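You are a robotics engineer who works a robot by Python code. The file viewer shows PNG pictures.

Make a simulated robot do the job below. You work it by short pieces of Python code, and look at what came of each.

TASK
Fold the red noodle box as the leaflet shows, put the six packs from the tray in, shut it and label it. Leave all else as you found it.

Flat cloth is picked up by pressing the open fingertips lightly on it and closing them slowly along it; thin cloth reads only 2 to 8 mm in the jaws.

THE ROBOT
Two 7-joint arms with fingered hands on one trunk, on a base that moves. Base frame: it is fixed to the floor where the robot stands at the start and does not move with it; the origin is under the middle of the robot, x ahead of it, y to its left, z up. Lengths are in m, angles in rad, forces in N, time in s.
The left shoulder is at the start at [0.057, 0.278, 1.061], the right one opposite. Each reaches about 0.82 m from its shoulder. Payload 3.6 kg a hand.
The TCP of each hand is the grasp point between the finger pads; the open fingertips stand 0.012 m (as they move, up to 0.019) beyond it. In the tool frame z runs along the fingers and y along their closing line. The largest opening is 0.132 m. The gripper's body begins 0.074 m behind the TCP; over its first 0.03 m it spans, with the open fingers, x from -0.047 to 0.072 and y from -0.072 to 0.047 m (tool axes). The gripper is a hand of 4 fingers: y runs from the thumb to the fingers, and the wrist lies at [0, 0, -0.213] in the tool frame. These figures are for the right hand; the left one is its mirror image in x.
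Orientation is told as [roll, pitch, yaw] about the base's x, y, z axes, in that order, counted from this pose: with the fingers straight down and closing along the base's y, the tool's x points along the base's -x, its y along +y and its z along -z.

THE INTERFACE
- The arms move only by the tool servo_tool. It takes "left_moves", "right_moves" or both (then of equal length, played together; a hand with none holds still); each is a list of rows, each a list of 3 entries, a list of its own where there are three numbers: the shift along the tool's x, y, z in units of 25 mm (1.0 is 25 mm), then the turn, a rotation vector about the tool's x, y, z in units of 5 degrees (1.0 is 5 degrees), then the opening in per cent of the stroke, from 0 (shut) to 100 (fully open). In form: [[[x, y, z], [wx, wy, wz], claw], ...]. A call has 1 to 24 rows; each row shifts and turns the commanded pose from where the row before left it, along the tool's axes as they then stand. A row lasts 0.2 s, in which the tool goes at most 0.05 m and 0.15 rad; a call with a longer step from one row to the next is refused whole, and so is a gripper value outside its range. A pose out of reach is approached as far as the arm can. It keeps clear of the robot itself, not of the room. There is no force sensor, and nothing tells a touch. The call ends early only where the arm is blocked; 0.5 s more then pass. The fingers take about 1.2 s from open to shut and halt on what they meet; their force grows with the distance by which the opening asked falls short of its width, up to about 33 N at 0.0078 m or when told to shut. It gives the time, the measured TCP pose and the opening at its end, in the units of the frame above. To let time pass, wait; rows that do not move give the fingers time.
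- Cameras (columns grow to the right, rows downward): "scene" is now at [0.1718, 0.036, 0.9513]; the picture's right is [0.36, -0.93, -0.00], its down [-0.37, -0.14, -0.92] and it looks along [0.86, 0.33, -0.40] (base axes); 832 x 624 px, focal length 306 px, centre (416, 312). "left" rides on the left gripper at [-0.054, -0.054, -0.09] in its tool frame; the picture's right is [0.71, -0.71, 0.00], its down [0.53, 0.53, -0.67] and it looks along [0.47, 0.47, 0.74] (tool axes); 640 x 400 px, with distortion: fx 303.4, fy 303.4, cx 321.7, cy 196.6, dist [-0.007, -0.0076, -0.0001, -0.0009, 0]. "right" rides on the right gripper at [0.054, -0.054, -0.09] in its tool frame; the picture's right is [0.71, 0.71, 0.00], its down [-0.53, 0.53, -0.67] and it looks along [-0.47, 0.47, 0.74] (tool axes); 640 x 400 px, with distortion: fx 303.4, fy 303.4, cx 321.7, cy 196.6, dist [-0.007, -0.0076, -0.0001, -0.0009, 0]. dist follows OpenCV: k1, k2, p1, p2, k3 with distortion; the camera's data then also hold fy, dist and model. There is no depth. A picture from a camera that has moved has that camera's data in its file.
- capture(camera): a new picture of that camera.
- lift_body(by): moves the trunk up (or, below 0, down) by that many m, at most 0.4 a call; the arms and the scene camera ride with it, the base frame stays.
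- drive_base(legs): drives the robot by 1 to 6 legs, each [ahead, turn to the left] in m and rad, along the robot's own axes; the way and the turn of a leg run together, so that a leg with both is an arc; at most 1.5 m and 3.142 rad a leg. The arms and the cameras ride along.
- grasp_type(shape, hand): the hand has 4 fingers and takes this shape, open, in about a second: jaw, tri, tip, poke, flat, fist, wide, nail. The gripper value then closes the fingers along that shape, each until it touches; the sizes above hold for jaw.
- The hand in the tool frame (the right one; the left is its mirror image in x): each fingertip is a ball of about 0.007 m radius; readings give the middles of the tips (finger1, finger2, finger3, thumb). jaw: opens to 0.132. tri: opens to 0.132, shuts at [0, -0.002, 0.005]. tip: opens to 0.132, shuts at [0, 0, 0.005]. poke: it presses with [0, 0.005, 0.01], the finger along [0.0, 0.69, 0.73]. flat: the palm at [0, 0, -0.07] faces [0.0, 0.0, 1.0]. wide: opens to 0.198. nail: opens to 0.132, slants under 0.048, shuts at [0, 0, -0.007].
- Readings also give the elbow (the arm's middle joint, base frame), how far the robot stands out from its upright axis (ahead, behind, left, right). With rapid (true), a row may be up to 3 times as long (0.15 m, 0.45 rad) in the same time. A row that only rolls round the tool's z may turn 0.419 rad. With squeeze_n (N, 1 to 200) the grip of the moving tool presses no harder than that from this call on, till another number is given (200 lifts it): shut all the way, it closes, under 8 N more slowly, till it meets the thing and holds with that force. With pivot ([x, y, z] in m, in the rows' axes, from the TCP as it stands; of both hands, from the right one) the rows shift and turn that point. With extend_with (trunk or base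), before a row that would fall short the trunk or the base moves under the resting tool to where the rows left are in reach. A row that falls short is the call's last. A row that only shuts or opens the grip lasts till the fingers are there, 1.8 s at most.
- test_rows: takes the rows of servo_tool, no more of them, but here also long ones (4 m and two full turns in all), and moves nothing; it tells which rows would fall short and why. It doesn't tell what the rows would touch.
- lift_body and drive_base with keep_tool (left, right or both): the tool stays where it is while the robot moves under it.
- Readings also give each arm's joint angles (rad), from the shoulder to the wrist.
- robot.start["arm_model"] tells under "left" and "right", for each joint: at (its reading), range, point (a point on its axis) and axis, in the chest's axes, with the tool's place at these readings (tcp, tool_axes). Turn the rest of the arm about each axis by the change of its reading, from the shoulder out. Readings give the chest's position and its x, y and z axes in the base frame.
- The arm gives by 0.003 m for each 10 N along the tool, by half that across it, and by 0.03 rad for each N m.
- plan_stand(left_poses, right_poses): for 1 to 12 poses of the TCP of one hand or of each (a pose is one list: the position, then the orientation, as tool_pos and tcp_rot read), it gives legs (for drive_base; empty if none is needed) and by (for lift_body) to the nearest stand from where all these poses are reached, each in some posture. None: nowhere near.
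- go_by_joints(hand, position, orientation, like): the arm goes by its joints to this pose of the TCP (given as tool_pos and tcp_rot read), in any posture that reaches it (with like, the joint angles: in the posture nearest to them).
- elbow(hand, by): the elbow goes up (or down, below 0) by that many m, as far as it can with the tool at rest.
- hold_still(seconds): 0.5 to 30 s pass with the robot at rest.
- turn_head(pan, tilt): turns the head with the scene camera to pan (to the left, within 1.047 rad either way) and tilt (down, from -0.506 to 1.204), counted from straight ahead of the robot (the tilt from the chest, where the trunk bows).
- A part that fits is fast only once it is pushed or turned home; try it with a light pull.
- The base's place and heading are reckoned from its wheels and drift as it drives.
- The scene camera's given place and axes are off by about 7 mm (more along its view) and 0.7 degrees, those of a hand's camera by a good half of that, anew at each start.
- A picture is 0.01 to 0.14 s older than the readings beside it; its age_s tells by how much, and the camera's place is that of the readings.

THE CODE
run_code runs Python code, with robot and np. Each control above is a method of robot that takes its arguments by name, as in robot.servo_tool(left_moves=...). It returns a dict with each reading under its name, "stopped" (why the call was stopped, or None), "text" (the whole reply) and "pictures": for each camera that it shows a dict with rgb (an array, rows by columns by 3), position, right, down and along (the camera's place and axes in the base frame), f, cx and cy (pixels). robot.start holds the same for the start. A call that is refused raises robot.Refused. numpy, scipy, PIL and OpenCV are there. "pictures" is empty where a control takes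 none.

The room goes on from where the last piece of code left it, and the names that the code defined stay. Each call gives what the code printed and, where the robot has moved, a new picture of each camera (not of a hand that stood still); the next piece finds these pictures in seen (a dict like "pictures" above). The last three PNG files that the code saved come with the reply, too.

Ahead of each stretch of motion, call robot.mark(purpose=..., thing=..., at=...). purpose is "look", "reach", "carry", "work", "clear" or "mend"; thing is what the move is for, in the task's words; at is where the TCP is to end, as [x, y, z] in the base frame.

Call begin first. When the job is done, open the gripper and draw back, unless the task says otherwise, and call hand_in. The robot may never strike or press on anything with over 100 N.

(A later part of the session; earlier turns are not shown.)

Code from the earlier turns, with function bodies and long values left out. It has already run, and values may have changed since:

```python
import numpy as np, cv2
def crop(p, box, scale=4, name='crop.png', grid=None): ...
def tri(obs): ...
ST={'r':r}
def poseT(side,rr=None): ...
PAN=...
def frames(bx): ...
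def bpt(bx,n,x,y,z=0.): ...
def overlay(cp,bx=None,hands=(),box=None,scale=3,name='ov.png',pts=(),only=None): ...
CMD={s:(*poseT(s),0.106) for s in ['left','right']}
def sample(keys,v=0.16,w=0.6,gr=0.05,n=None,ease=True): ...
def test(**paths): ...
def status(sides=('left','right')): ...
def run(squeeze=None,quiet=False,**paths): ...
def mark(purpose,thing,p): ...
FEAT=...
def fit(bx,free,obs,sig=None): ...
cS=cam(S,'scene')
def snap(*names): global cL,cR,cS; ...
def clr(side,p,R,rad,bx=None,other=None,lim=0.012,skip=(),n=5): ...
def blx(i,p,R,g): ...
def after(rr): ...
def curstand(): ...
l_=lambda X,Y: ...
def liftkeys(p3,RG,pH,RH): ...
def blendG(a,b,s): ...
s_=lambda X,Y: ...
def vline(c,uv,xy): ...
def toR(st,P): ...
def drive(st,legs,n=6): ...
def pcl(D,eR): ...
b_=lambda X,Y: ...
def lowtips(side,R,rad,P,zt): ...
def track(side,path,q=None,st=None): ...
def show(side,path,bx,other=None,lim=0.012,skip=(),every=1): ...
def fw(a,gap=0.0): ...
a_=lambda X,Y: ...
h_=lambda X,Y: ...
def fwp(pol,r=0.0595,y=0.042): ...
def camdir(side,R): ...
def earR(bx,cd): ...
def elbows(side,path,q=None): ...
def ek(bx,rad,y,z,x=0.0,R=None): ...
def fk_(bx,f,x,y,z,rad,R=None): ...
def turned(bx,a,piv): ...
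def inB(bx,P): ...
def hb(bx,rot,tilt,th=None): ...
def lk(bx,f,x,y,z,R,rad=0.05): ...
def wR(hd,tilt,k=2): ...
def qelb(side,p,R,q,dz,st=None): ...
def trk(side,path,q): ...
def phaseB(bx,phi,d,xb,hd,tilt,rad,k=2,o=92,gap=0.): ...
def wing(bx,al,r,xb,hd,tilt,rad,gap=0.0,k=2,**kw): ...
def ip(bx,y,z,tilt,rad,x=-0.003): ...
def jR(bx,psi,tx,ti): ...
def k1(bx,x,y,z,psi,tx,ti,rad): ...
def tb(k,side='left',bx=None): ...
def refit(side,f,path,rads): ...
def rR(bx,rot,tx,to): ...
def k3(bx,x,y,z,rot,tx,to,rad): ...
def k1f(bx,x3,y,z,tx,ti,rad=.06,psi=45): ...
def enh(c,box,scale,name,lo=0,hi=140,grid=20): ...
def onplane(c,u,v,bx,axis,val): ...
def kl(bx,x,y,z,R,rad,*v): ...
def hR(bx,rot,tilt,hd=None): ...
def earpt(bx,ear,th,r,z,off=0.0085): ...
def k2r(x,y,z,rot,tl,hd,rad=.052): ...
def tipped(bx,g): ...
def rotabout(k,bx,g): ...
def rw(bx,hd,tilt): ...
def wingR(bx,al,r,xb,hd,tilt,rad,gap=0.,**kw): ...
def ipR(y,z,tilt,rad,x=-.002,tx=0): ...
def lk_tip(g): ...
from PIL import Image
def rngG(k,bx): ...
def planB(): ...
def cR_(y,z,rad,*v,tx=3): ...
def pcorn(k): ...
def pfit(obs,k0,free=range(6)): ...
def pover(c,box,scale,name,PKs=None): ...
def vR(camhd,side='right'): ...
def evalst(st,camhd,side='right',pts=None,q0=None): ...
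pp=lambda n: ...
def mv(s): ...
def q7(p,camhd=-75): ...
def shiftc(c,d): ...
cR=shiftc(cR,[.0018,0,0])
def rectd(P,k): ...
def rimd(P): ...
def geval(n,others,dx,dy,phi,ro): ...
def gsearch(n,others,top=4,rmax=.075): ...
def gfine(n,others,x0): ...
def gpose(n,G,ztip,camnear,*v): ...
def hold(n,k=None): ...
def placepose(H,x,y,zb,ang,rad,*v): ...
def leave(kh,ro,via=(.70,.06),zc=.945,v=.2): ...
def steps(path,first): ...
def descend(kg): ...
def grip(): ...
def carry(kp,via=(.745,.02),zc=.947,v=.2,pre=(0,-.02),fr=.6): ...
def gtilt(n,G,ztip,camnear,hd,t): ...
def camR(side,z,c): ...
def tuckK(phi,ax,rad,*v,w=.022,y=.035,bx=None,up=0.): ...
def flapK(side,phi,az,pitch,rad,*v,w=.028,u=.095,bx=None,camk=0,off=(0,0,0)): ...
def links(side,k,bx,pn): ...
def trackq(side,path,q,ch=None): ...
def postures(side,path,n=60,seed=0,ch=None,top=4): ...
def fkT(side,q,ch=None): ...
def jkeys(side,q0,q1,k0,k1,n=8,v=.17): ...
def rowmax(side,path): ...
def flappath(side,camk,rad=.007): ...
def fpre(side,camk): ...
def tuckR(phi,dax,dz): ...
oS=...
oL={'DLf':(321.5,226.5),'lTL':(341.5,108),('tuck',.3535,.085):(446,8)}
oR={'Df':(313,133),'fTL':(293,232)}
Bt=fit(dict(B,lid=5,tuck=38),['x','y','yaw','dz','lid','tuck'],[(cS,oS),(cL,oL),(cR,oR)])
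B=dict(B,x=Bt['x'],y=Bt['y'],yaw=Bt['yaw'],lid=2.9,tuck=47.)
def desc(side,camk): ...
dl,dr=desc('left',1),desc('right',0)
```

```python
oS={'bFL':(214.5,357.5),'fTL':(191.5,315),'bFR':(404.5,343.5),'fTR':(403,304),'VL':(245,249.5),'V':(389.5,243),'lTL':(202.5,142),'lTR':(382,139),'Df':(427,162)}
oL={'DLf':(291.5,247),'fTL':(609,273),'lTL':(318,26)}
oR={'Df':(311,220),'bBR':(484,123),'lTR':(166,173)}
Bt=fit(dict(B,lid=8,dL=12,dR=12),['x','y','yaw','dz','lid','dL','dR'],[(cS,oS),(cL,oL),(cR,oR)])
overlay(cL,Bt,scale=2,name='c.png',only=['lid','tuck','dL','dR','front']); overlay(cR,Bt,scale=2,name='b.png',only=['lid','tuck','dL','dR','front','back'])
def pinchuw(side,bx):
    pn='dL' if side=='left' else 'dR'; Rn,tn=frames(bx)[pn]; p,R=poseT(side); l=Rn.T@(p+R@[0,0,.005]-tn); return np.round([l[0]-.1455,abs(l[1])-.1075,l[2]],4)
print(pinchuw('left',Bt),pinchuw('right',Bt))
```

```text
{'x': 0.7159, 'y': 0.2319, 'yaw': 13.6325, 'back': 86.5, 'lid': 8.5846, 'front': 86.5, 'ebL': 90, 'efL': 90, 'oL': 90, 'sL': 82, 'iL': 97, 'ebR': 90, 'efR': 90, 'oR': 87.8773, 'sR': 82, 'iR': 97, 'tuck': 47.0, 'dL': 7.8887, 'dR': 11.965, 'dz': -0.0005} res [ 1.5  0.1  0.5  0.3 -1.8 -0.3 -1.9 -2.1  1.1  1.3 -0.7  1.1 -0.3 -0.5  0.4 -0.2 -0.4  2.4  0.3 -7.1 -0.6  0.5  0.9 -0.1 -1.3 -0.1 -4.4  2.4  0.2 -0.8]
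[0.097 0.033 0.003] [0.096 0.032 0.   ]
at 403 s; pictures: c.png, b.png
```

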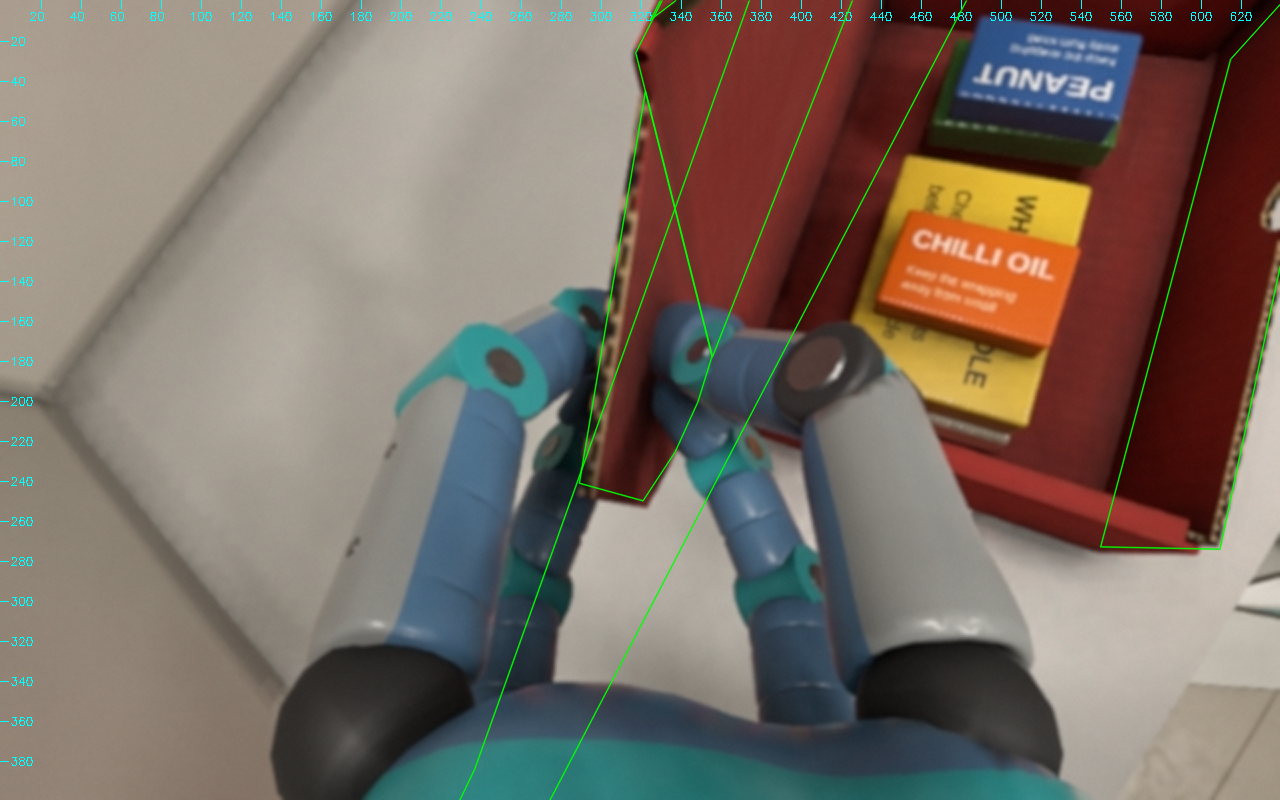

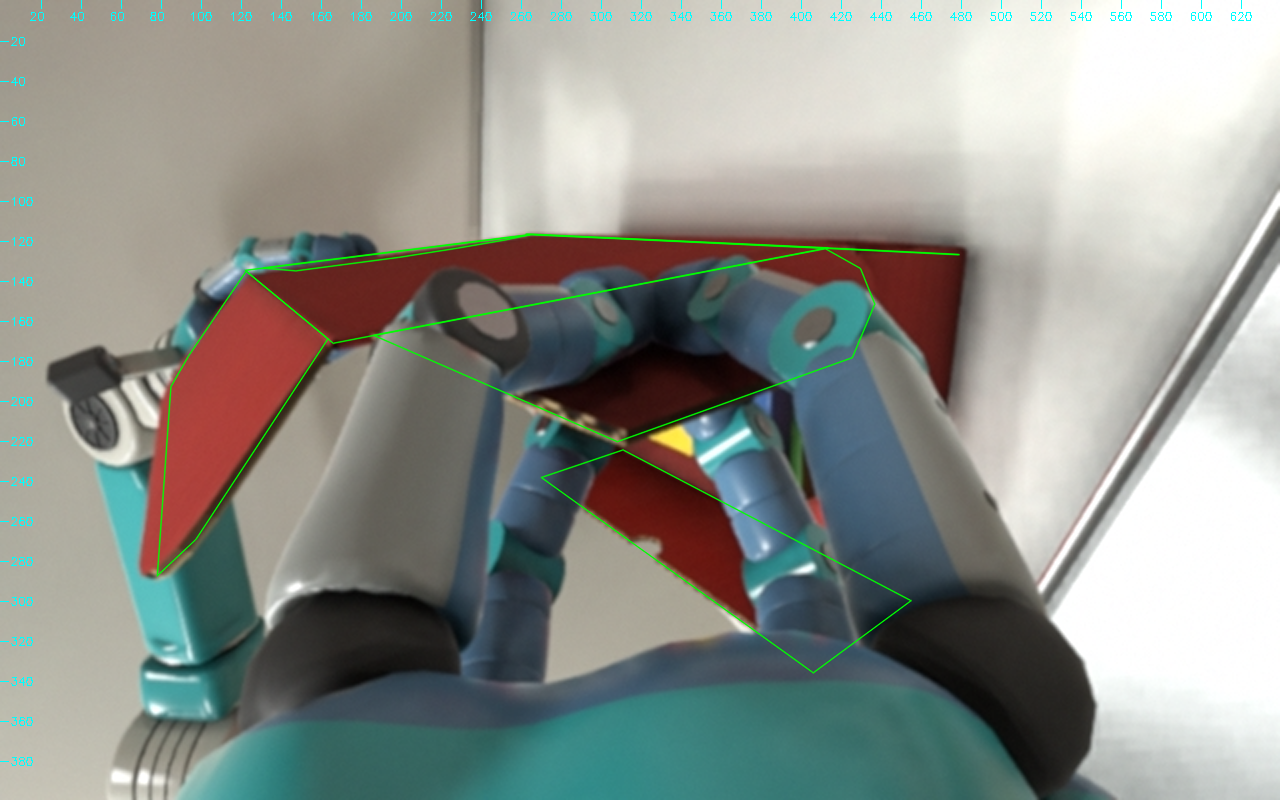

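```python
B=dict(B,x=Bt['x'],y=Bt['y'],yaw=Bt['yaw'],lid=8.)
def fk2(side,l,p,a,g,w=.032,u=.0965,**kw): return flapK(side,p,a,g,.007,w=w,u=u,camk=1 if side=='left' else 0,bx=dict(B,lid=l),**kw)
F1=[(8,22,47,32),(8,45,68,32),(8,70,83,32),(8,93,90,32)]
def both(F,n): return [sample([CMD[s]]+[fk2(s,*f) for f in F],n=n) for s in ('left','right')]
pl,pr=both(F1,14); print(rowmax('left',pl),rowmax('right',pr)); track('left',pl); track('right',pr); print(test(left=pl,right=pr)[:60])
mark('work','both dust flaps (fold in)',pl[-1][0])
run(left=pl,right=pr); print(ST['r']['left_fingertips'],ST['r']['right_fingertips'])
snap()
bx=dict(B,dL=92,dR=92)
overlay(cS,bx,box=(60,0,620,400),scale=2.2,name='a.png',only=['lid','tuck','dL','dR','front'])
overlay(cL,bx,scale=2,name='c.png',only=['lid','dL','dR','front','sL']); overlay(cR,bx,scale=2,name='b.png',only=['lid','dL','dR','front','back','sR'])
```

```text
(np.float64(0.005), np.float64(0.098)) (np.float64(0.005), np.float64(0.099))
left rows 14 elbow y 0.374..0.476 z min 1.03 margin 0.03 (joint 7 row 11) err 0.0002 q end [ 0.76  0.16 -0.61  1.54  0.09 -1.11  2.97] max dq 0.30
right rows 14 elbow y -0.285..-0.131 z min 1.26 margin 0.43 (joint 4 row 6) err 0.0002 q end [ 1.53  0.69 -1.79  1.93  0.52 -1.56 -0.16] max dq 0.14
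every row is in reach
left fingertips at the last pose, as n
left p [0.725 0.346 1.005] dev mm [-2.3  2.6 -1.4] rot dev deg [0.09 0.27 0.01] open 0.0054 elbow [0.286 0.346 1.008] q [ 0.7   0.07 -0.49  1.54  0.04 -1.13  2.83]
right p [0.778 0.138 1.005] dev mm [ 1.4 -0.1 -1.6] rot dev deg [-0.25  0.03 -0.01] open 0.0072 elbow [ 0.712 -0.13   1.264] q [ 1.54  0.69 -1.8   1.94  0.53 -1.55 -0.15]
[[-0.0069, 0.0002, 0.004], [0.0007, 0.0084, 0.0038], [0.0068, -0.0003, 0.0029], [-0.0003, -0.0065, 0.0043]] [[0.0074, 0.0, 0.0044], [-0.0011, 0.0086, 0.0032], [-0.0087, 0.001, 0.0032], [0.0011, -0.0066, 0.0039]]
at 406 s; pictures: scene, right, left, a.png, c.png, b.png
```

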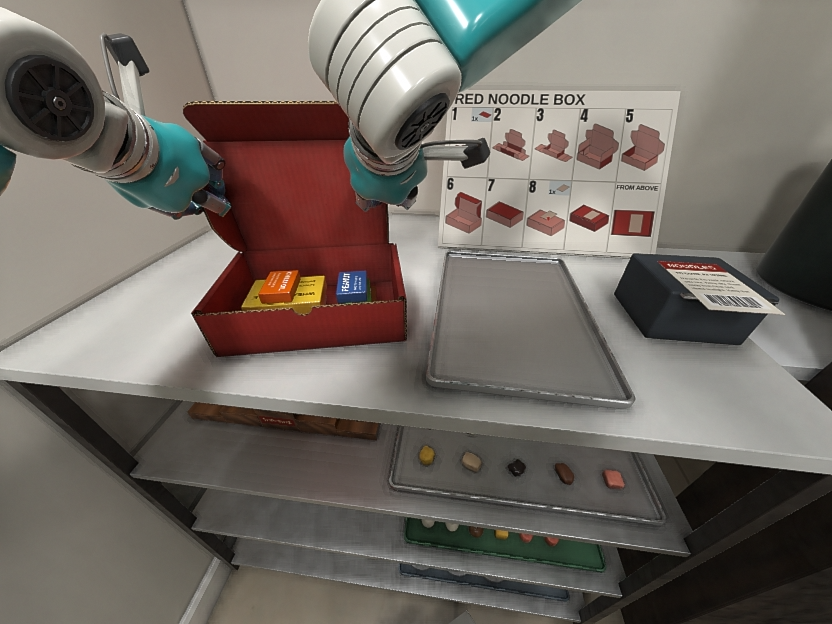

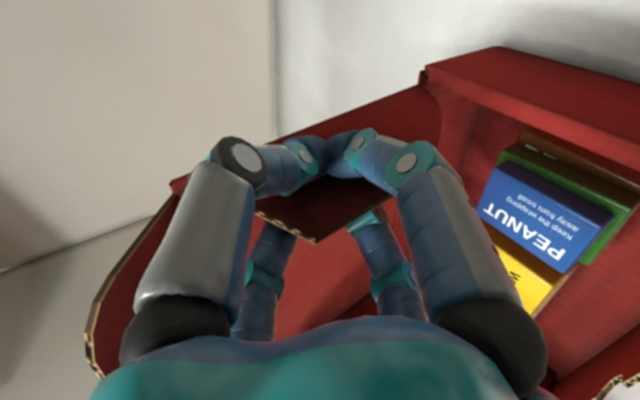

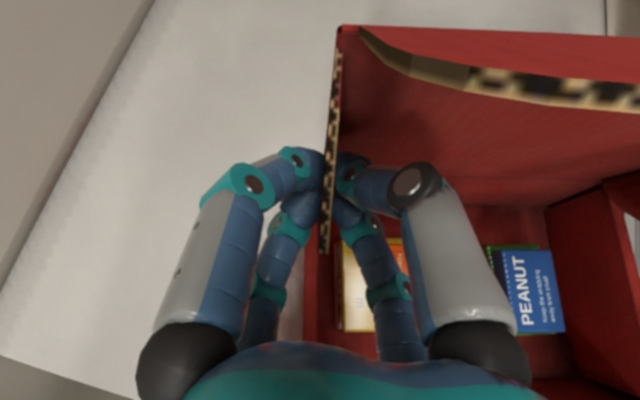

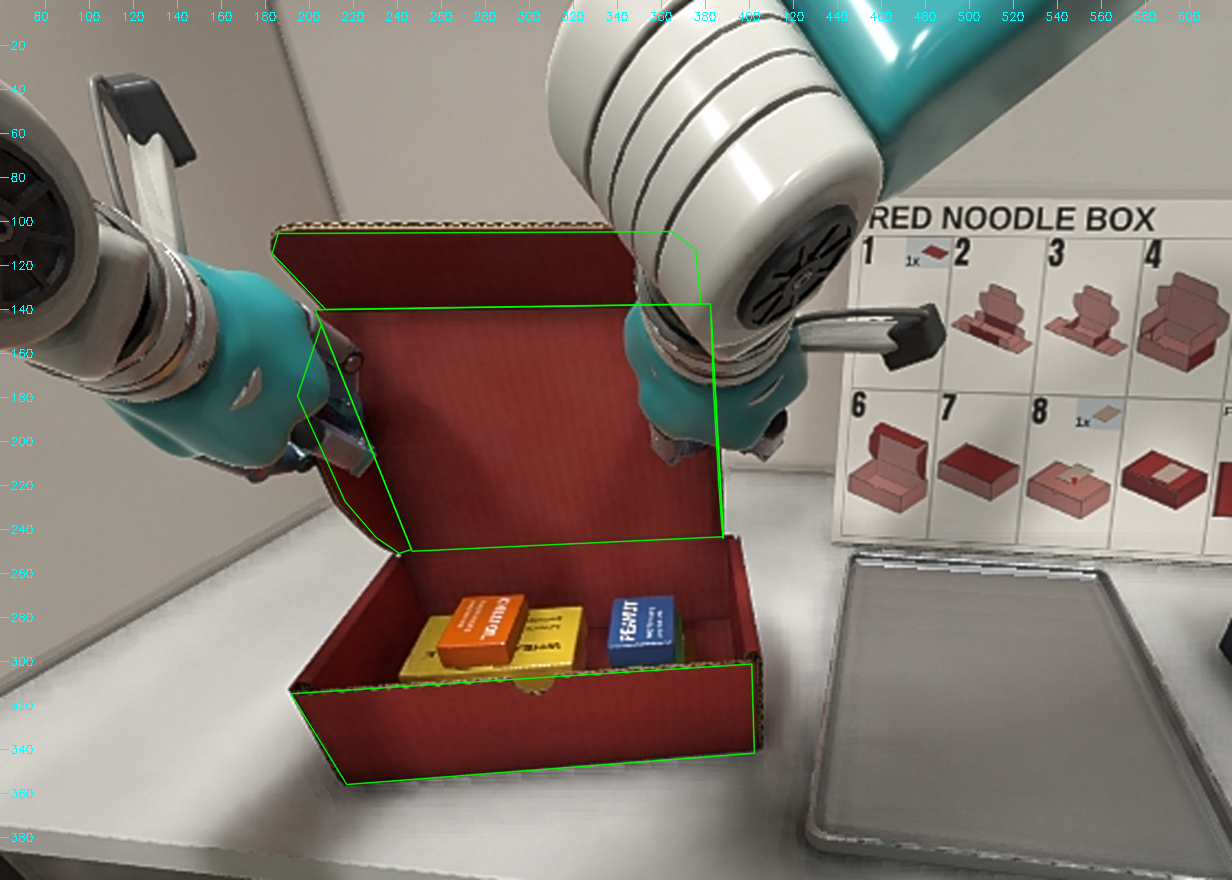

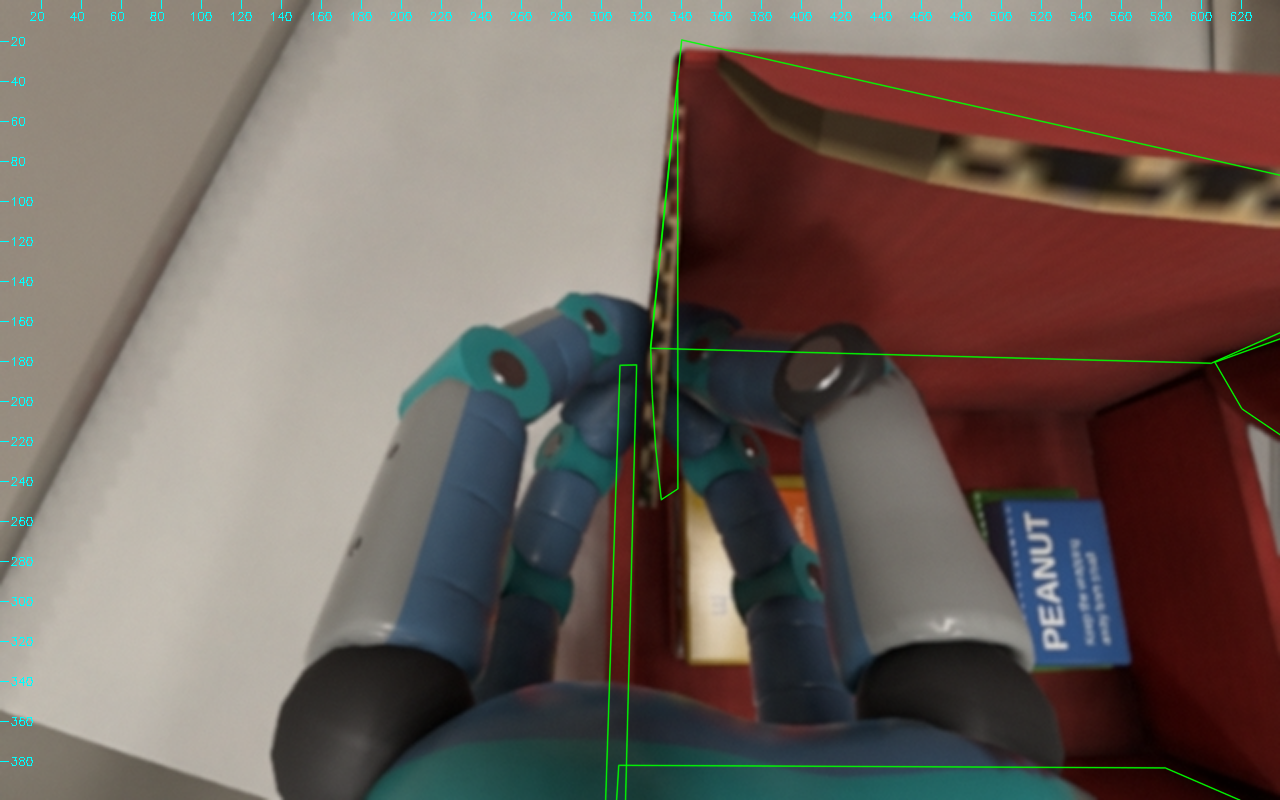

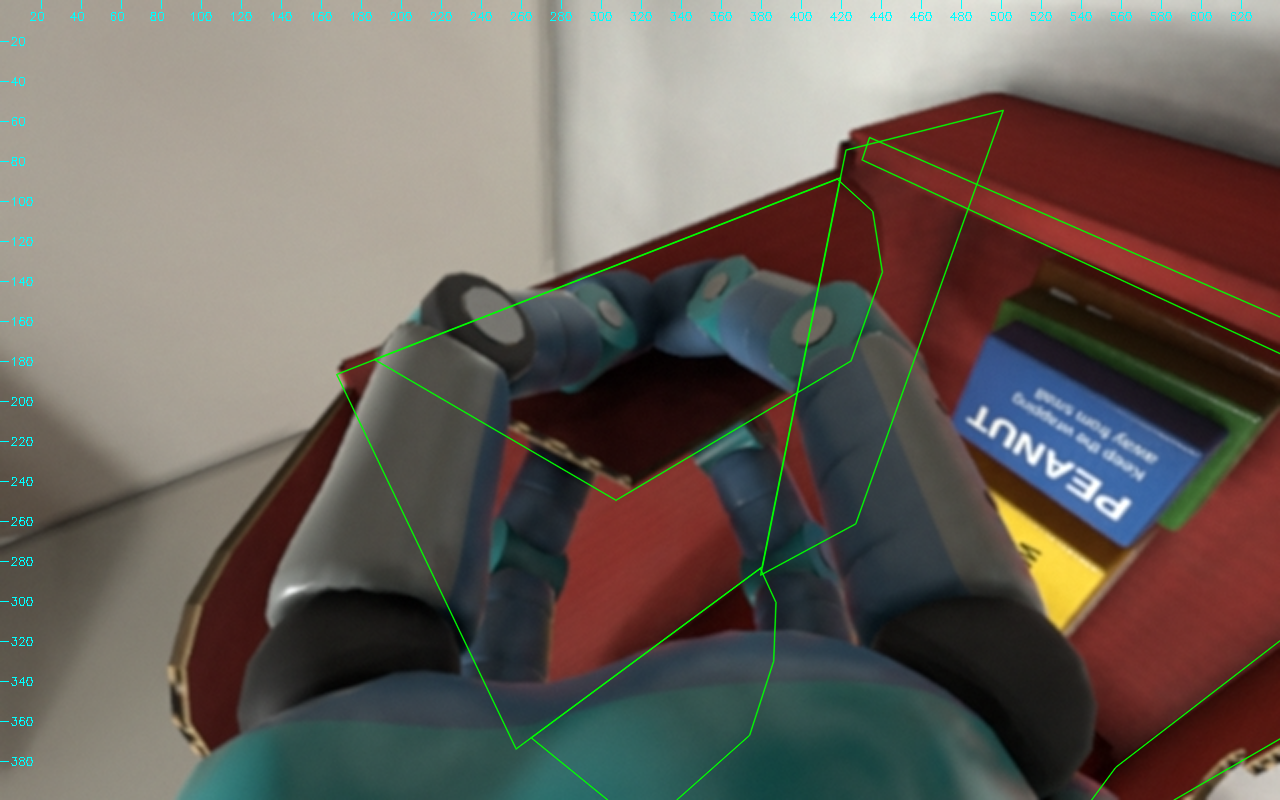

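```python
oS={'bFL':(215,357),'fTL':(191.5,315),'bFR':(405,341.5),'fTR':(403.5,302),'V':(389,243)}
Bt=fit(dict(B,dL=90,dR=90),['x','y','yaw','lid','dL','dR'],[(cS,oS),(cL,{'DLf':(324,251),'lTL':(338.5,25)}),(cR,{'Df':(316,242),'lTR':(169,181),'bTR':(420,72)})])
print(pinchuw('left',Bt),pinchuw('right',Bt))
F2=[(22,95,86,27),(37,95,80,21)]
pl,pr=both(F2,8); print(rowmax('left',pl),rowmax('right',pr)); track('left',pl); track('right',pr); print(test(left=pl,right=pr)[:60])
mark('work','lid (shut, flaps inside)',pl[-1][0])
run(left=pl,right=pr)
snap()
bx=dict(B,dL=92,dR=92,lid=37)
overlay(cS,bx,box=(60,0,620,400),scale=2.2,name='a.png',only=['lid','tuck','dL','dR','front'])
crop(cL,(0,0,640,400),2,'c.png',20); crop(cR,(0,0,640,400),2,'b.png',20)
```

```text
{'x': 0.7166, 'y': 0.2314, 'yaw': 14.2567, 'back': 86.5, 'lid': 8.8297, 'front': 86.5, 'ebL': 90, 'efL': 90, 'oL': 90, 'sL': 82, 'iL': 97, 'ebR': 90, 'efR': 90, 'oR': 87.8773, 'sR': 82, 'iR': 97, 'tuck': 47.0, 'dL': 86.6316, 'dR': 90.1732} res [ 1.8  0.1  1.3 -0.4 -1.4 -0.1 -1.4 -2.1 -0.5 -0.1  0.  -1.3  1.2  4.9 -4.7  0.1 -0.2  6.8  0.5  2.1]
[0.096 0.032 0.   ] [0.095 0.031 0.001]
(np.float64(0.008), np.float64(0.037)) (np.float64(0.008), np.float64(0.037))
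left rows 8 elbow y 0.345..0.353 z min 0.97 margin 0.17 (joint 7 row 2) err 0.0002 q end [ 0.47  0.17 -0.53  1.69  0.12 -0.78  2.79] max dq 0.06
right rows 8 elbow y -0.129..-0.126 z min 1.22 margin 0.32 (joint 6 row 7) err 0.0001 q end [ 1.44  0.63 -1.95  2.04  0.14 -1.69  0.06] max dq 0.06
every row is in reach
left fingertips at the last pose, as n
left p [0.685 0.336 0.978] dev mm [-2.1  2.2  3.5] rot dev deg [ 0.66 -0.86  0.87] open 0.0052 elbow [0.211 0.308 0.956] q [ 0.39  0.03 -0.39  1.69  0.11 -0.79  2.56]
right p [0.737 0.128 0.979] dev mm [-0.6 -0.6  4.3] rot dev deg [-0.16 -0.95 -0.41] open 0.0076 elbow [ 0.707 -0.12   1.228] q [ 1.45  0.62 -1.96  2.04  0.15 -1.71  0.07]
at 408 s; pictures: scene, right, left, a.png, c.png, b.png
```

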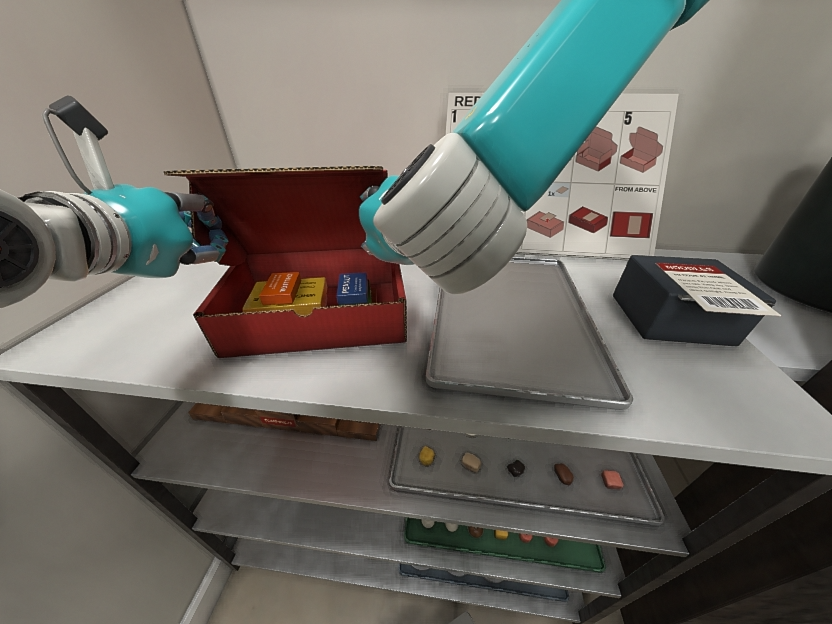

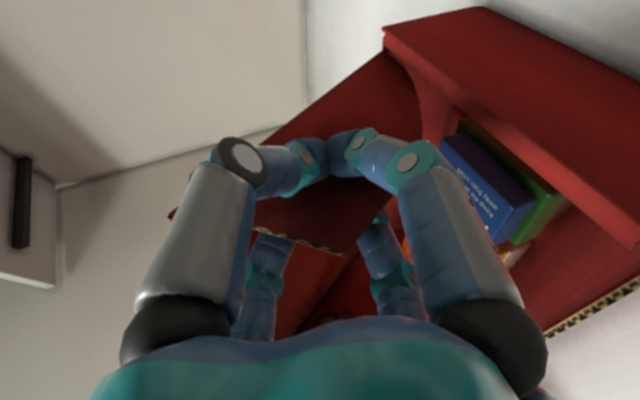

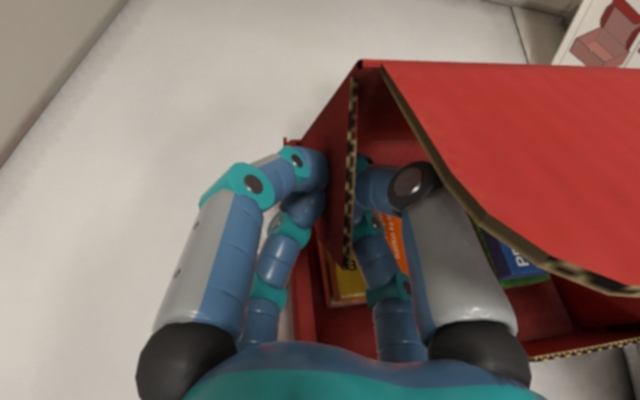

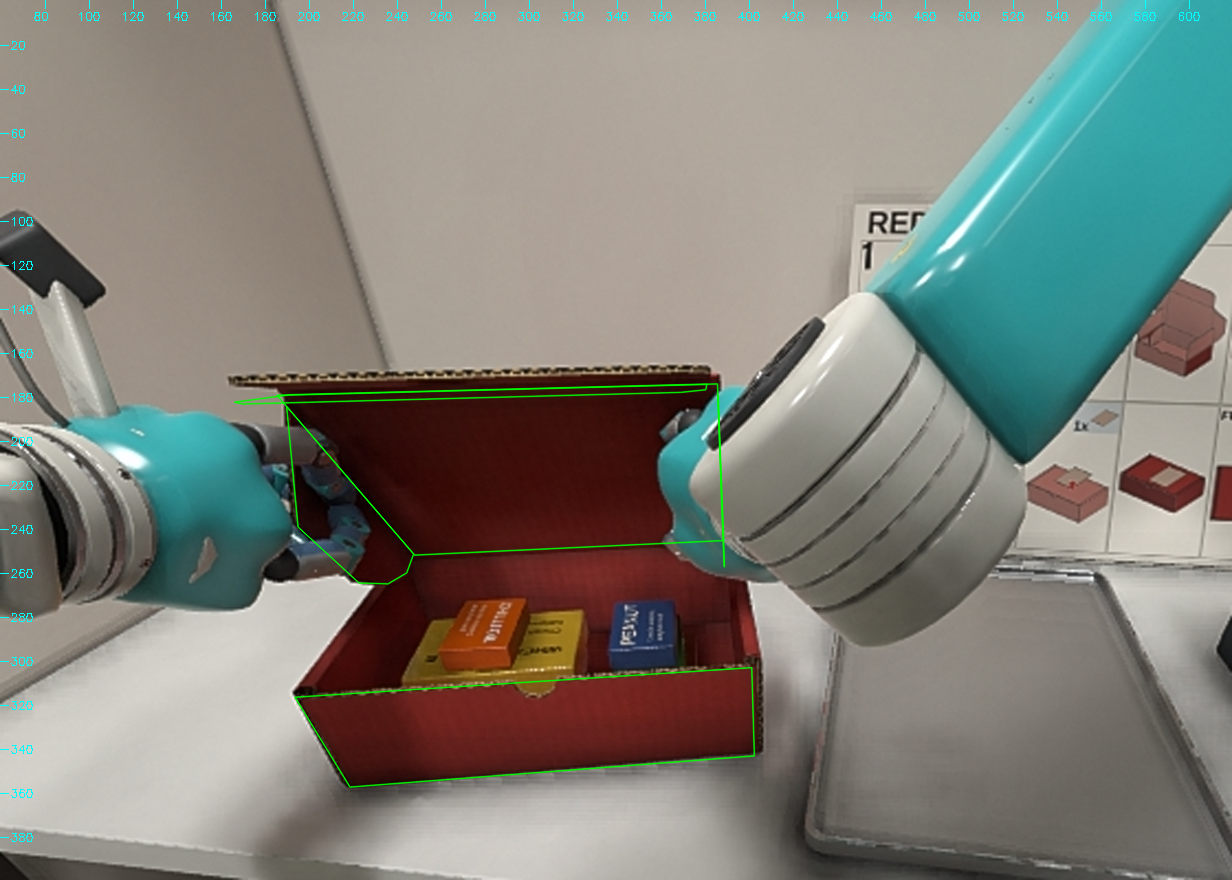

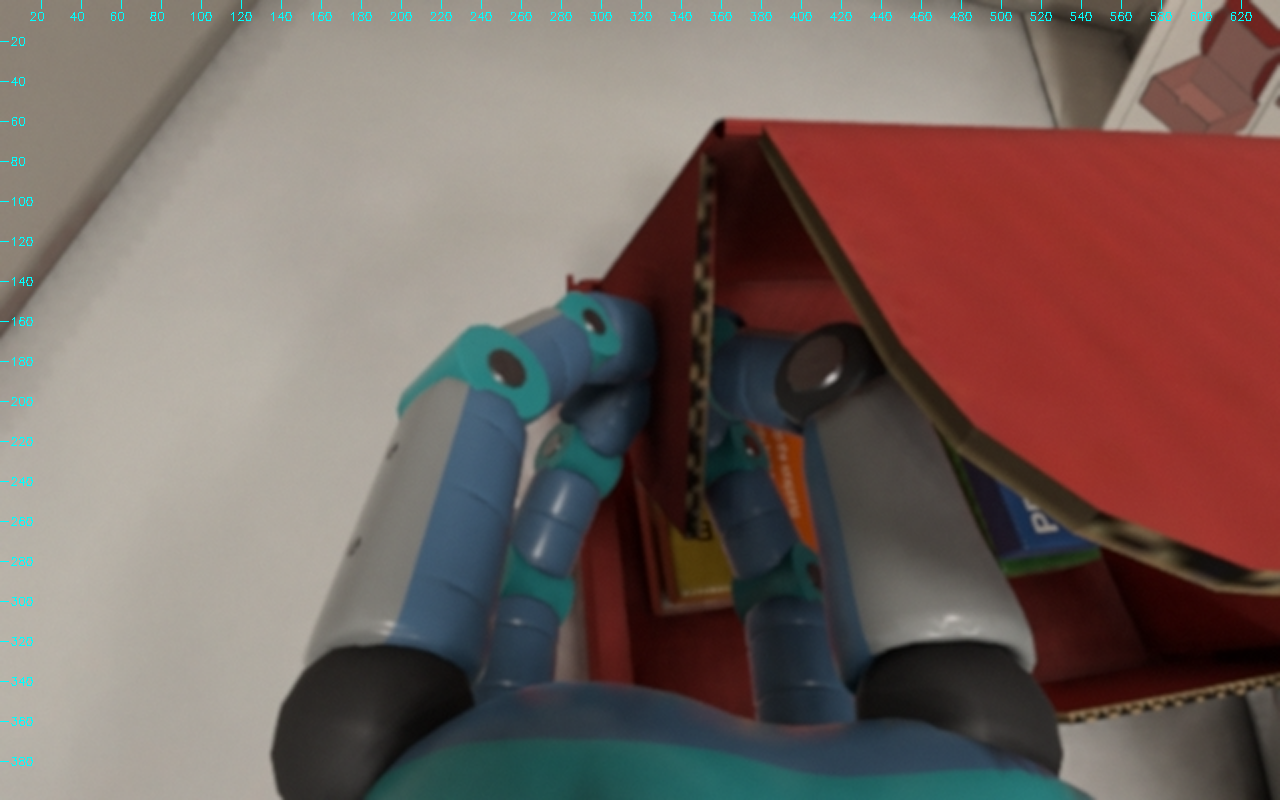

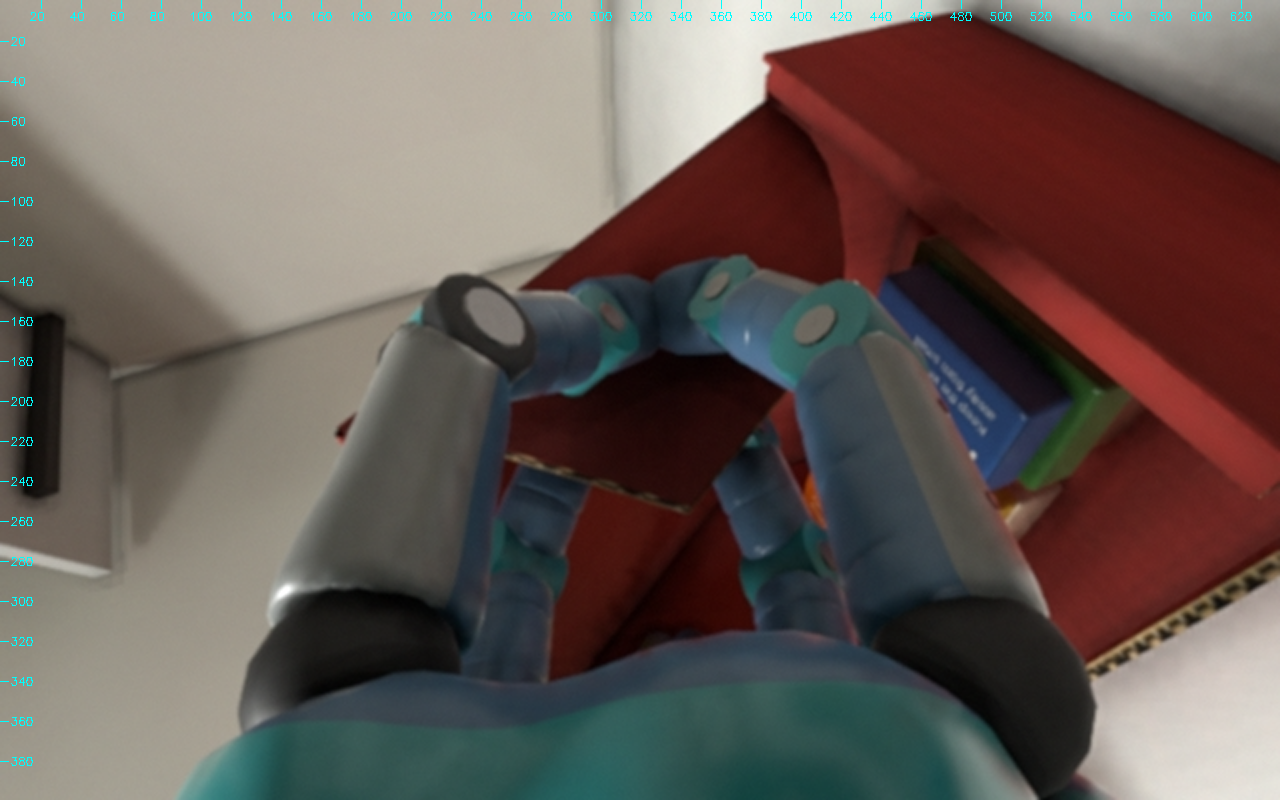

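```python
import inspect
print(PAN); print(FEAT)
snap()
Image.fromarray(cS['rgb']).save('s.png'); Image.fromarray(cL['rgb']).resize((1280,800),Image.LANCZOS).save('l.png'); Image.fromarray(cR['rgb']).resize((1280,800),Image.LANCZOS).save('r.png')
```

```text
{'base': (None, None, None, [(-0.0765, -0.1187), (0.0765, -0.1187), (0.0765, 0.1187), (-0.0765, 0.1187)]), 'front': ('base', (-0.0765, 0), (0, 1), [(-0.0765, -0.1158), (-0.0765, 0.1158), (-0.1445, 0.1158), (-0.1445, -0.1158)]), 'back': ('base', (0.0765, 0), (0, -1), [(0.0765, -0.1158), (0.1455, -0.1158), (0.1455, 0.1158), (0.0765, 0.1158)]), 'lid': ('back', (0.1455, 0), (0, -1), [(0.1455, -0.1075), (0.2945, -0.1075), (0.2945, 0.1075), (0.1455, 0.1075)]), 'tuck': ('lid', (0.2945, 0), (0, -1), [(0.2945, -0.102), (0.34, -0.101), (0.3535, -0.09), (0.3535, 0.09), (0.34, 0.101), (0.2945, 0.102)]), 'efL': ('front', (0, 0.1158), (1, 0), [(-0.08, 0.1158), (-0.08, 0.187), (-0.127, 0.187), (-0.1397, 0.162), (-0.1425, 0.1158)]), 'ebL': ('back', (0, 0.1158), (1, 0), [(0.08, 0.1158), (0.1425, 0.1158), (0.1397, 0.162), (0.127, 0.187), (0.08, 0.187)]), 'dL': ('lid', (0, 0.1075), (1, 0), [(0.147, 0.1075), (0.287, 0.1075), (0.2675, 0.165), (0.21, 0.165), (0.178, 0.148), (0.155, 0.127)]), 'oL': ('base', (0, 0.1187), (1, 0), [(-0.077, 0.1187), (0.077, 0.1187), (0.077, 0.1868), (-0.077, 0.1868)]), 'sL': ('oL', (0, 0.1868), (1, 0), [(-0.074, 0.1868), (0.074, 0.1868), (0.074, 0.193), (-0.074, 0.193)]), 'iL': ('sL', (0, 0.193), (1, 0), [(-0.074, 0.193), (0.074, 0.193), (0.071, 0.2587), (-0.071, 0.2587)]), 'efR': ('front', (0, -0.1158), (-1, 0), [(-0.1425, -0.1158), (-0.1397, -0.162), (-0.127, -0.187), (-0.08, -0.187), (-0.08, -0.1158)]), 'ebR': ('back', (0, -0.1158), (-1, 0), [(0.08, -0.187), (0.127, -0.187), (0.1397, -0.162), (0.1425, -0.1158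), (0.08, -0.1158)]), 'dR': ('lid', (0, -0.1075), (-1, 0), [(0.155, -0.127), (0.178, -0.148), (0.21, -0.165), (0.2675, -0.165), (0.287, -0.1075), (0.147, -0.1075)]), 'oR': ('base', (0, -0.1187), (-1, 0), [(-0.077, -0.1868), (0.077, -0.1868), (0.077, -0.1187), (-0.077, -0.1187)]), 'sR': ('oR', (0, -0.1868), (-1, 0), [(-0.074, -0.193), (0.074, -0.193), (0.074, -0.1868), (-0.074, -0.1868)]), 'iR': ('sR', (0, -0.193), (-1, 0), [(-0.071, -0.2587), (0.071, -0.2587), (0.074, -0.193), (-0.074, -0.193)])}
{'LWf': ('iL', -0.071, 0.2587), 'LWb': ('iL', 0.071, 0.2587), 'RWf': ('iR', -0.071, -0.2587), 'RWb': ('iR', 0.071, -0.2587), 'LFe': ('efL', -0.127, 0.187), 'LFe2': ('efL', -0.1397, 0.162), 'RFe': ('efR', -0.127, -0.187), 'RFe2': ('efR', -0.1397, -0.162), 'RBe': ('ebR', 0.127, -0.187), 'RBe2': ('ebR', 0.1397, -0.162), 'LBe': ('ebL', 0.127, 0.187), 'LBe2': ('ebL', 0.1397, 0.162), 'sRf': ('base', -0.0405, -0.1118), 'sRb': ('base', 0.0405, -0.1118), 'sLf': ('base', -0.0405, 0.1118), 'sLb': ('base', 0.0405, 0.1118), 'nL': ('front', -0.1445, 0.011), 'nR': ('front', -0.1445, -0.011), 'bFR': ('base', -0.0785, -0.1162), 'bFL': ('base', -0.0785, 0.1162), 'bBR': ('base', 0.0775, -0.1165), 'bBL': ('base', 0.0775, 0.1165), 'V': ('lid', 0.1455, -0.1085), 'VL': ('lid', 0.1455, 0.1085), 'Df': ('dR', 0.2665, -0.1645), 'Df2': ('dR', 0.2095, -0.1645), 'DLf': ('dL', 0.2665, 0.1645), 'DLf2': ('dL', 0.2095, 0.1645), 'fTR': ('front', -0.1445, -0.1158), 'fTL': ('front', -0.1445, 0.1158), 'lTR': ('lid', 0.2945, -0.1075), 'lTL': ('lid', 0.2945, 0.1075), 'oRf': ('oR', -0.077, -0.1868), 'oRb': ('oR', 0.077, -0.1868), 'oLf': ('oL', -0.077, 0.1868), 'oLb': ('oL', 0.077, 0.1868), 'bTR': ('back', 0.1455, -0.1158), 'bTL': ('back', 0.1455, 0.1158)}
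at 408 s; pictures: s.png, l.png, r.png
```

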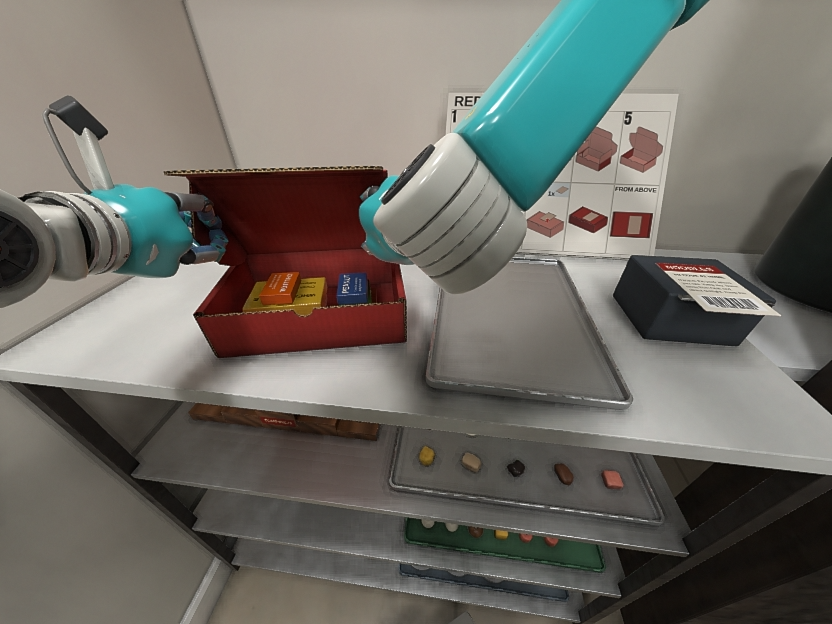

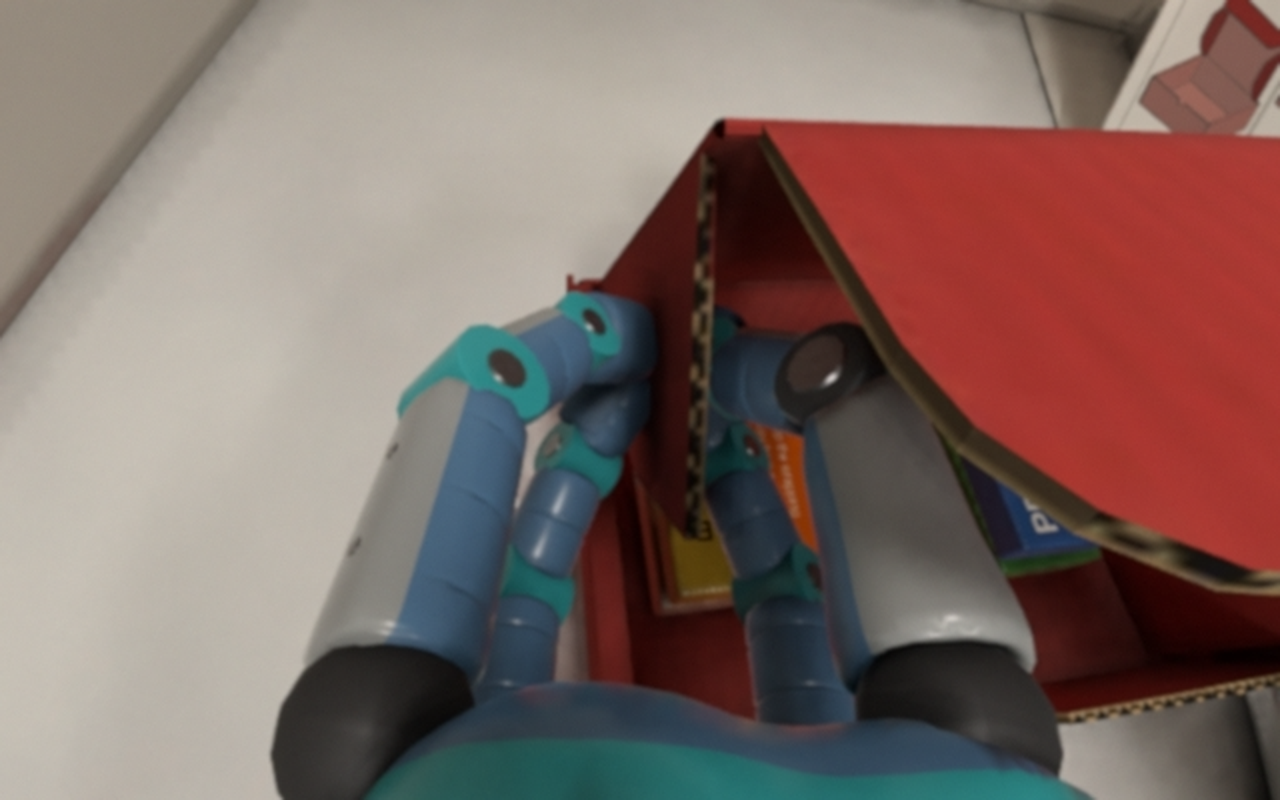

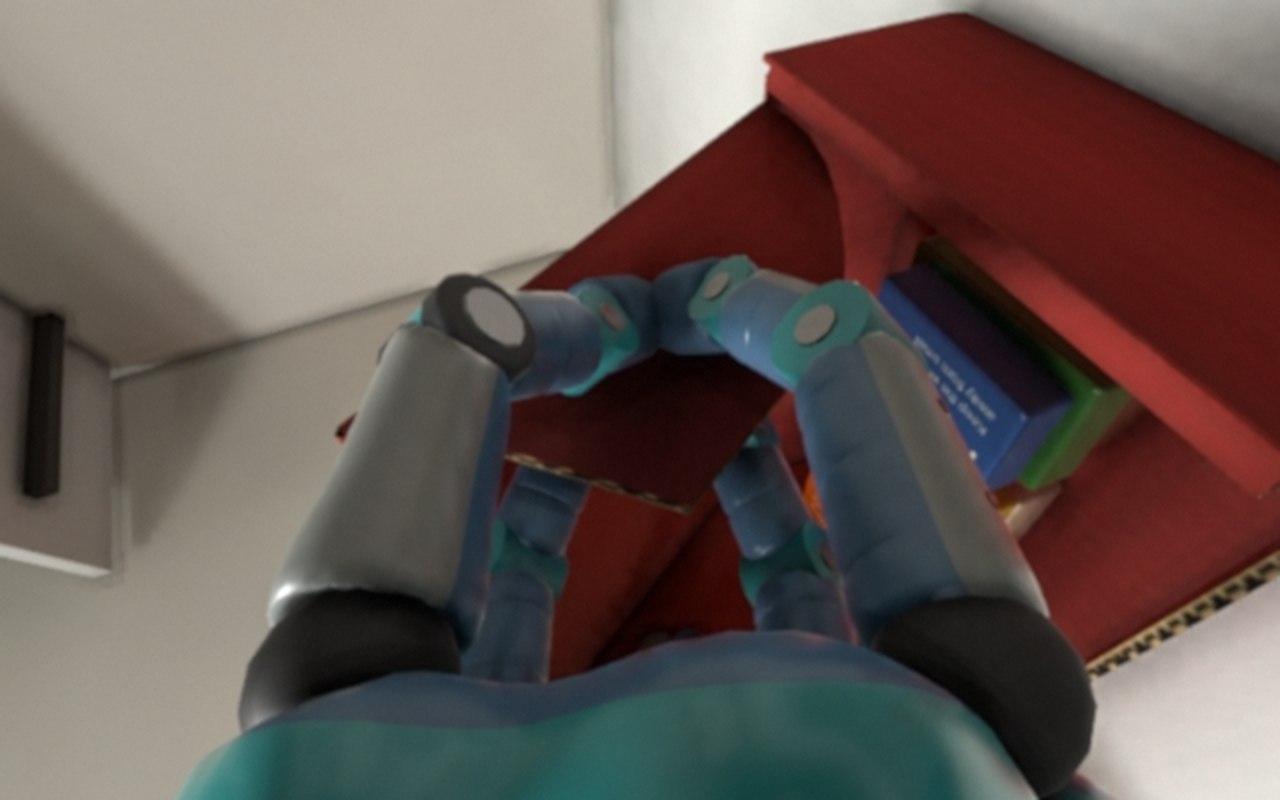

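```python
status()
B2=dict(B,x=.7166,y=.2314,yaw=14.26,lid=35,dL=92,dR=92)
overlay(cS,B2,box=(140,130,440,380),scale=4,name='a.png')
overlay(cL,B2,box=(200,30,500,380),scale=3,name='b.png',only=['lid','dL','sL','back','tuck'])
overlay(cR,B2,box=(300,0,640,300),scale=3,name='c.png',only=['lid','dR','sR','back','oR'])
pl,pr=both([(45,95,74,16),(52,94,68,12)],7)
for i,(a,b) in enumerate(zip(pl,pr)):
    l=35+17*(i+1)/7
    bx=dict(B,lid=l,dL=94,dR=94)
    print(i,clr('left',*a,bx,('right',*b),skip=('dL',)),'|',clr('right',*b,bx,skip=('dR',)))
print(test(left=pl,right=pr))
```

```text
left p [0.685 0.336 0.978] dev mm [-2.1  2.2  3.5] rot dev deg [ 0.66 -0.86  0.87] open 0.0052 elbow [0.211 0.308 0.956] q [ 0.39  0.03 -0.39  1.69  0.11 -0.79  2.56]
right p [0.737 0.128 0.979] dev mm [-0.6 -0.6  4.3] rot dev deg [-0.16 -0.95 -0.41] open 0.0076 elbow [ 0.707 -0.12   1.228] q [ 1.45  0.62 -1.96  2.04  0.15 -1.71  0.07]
0 thp/tuck:10 | f3p/tuck:10
1 thp/tuck:9 | f3p/tuck:9
2 thp/tuck:9 | f3p/tuck:9
3 thp/tuck:8 | f3p/tuck:8
4 thp/tuck:8 | f3p/tuck:8
5 thp/tuck:6 | f3p/tuck:6
6 thp/tuck:3 | f3p/tuck:3
every row is in reach
left fingertips at the last pose, as now bent (base frame): [[0.738, 0.178, 0.953], [0.736, 0.178, 0.942], [0.731, 0.168, 0.944], [0.735, 0.168, 0.955]]
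right fingertips at the last pose, as now bent (base frame): [[0.739, -0.043, 0.945], [0.733, -0.032, 0.944], [0.737, -0.034, 0.957], [0.739, -0.044, 0.954]]
at 408 s; pictures: scene, a.png, b.png, c.png
```

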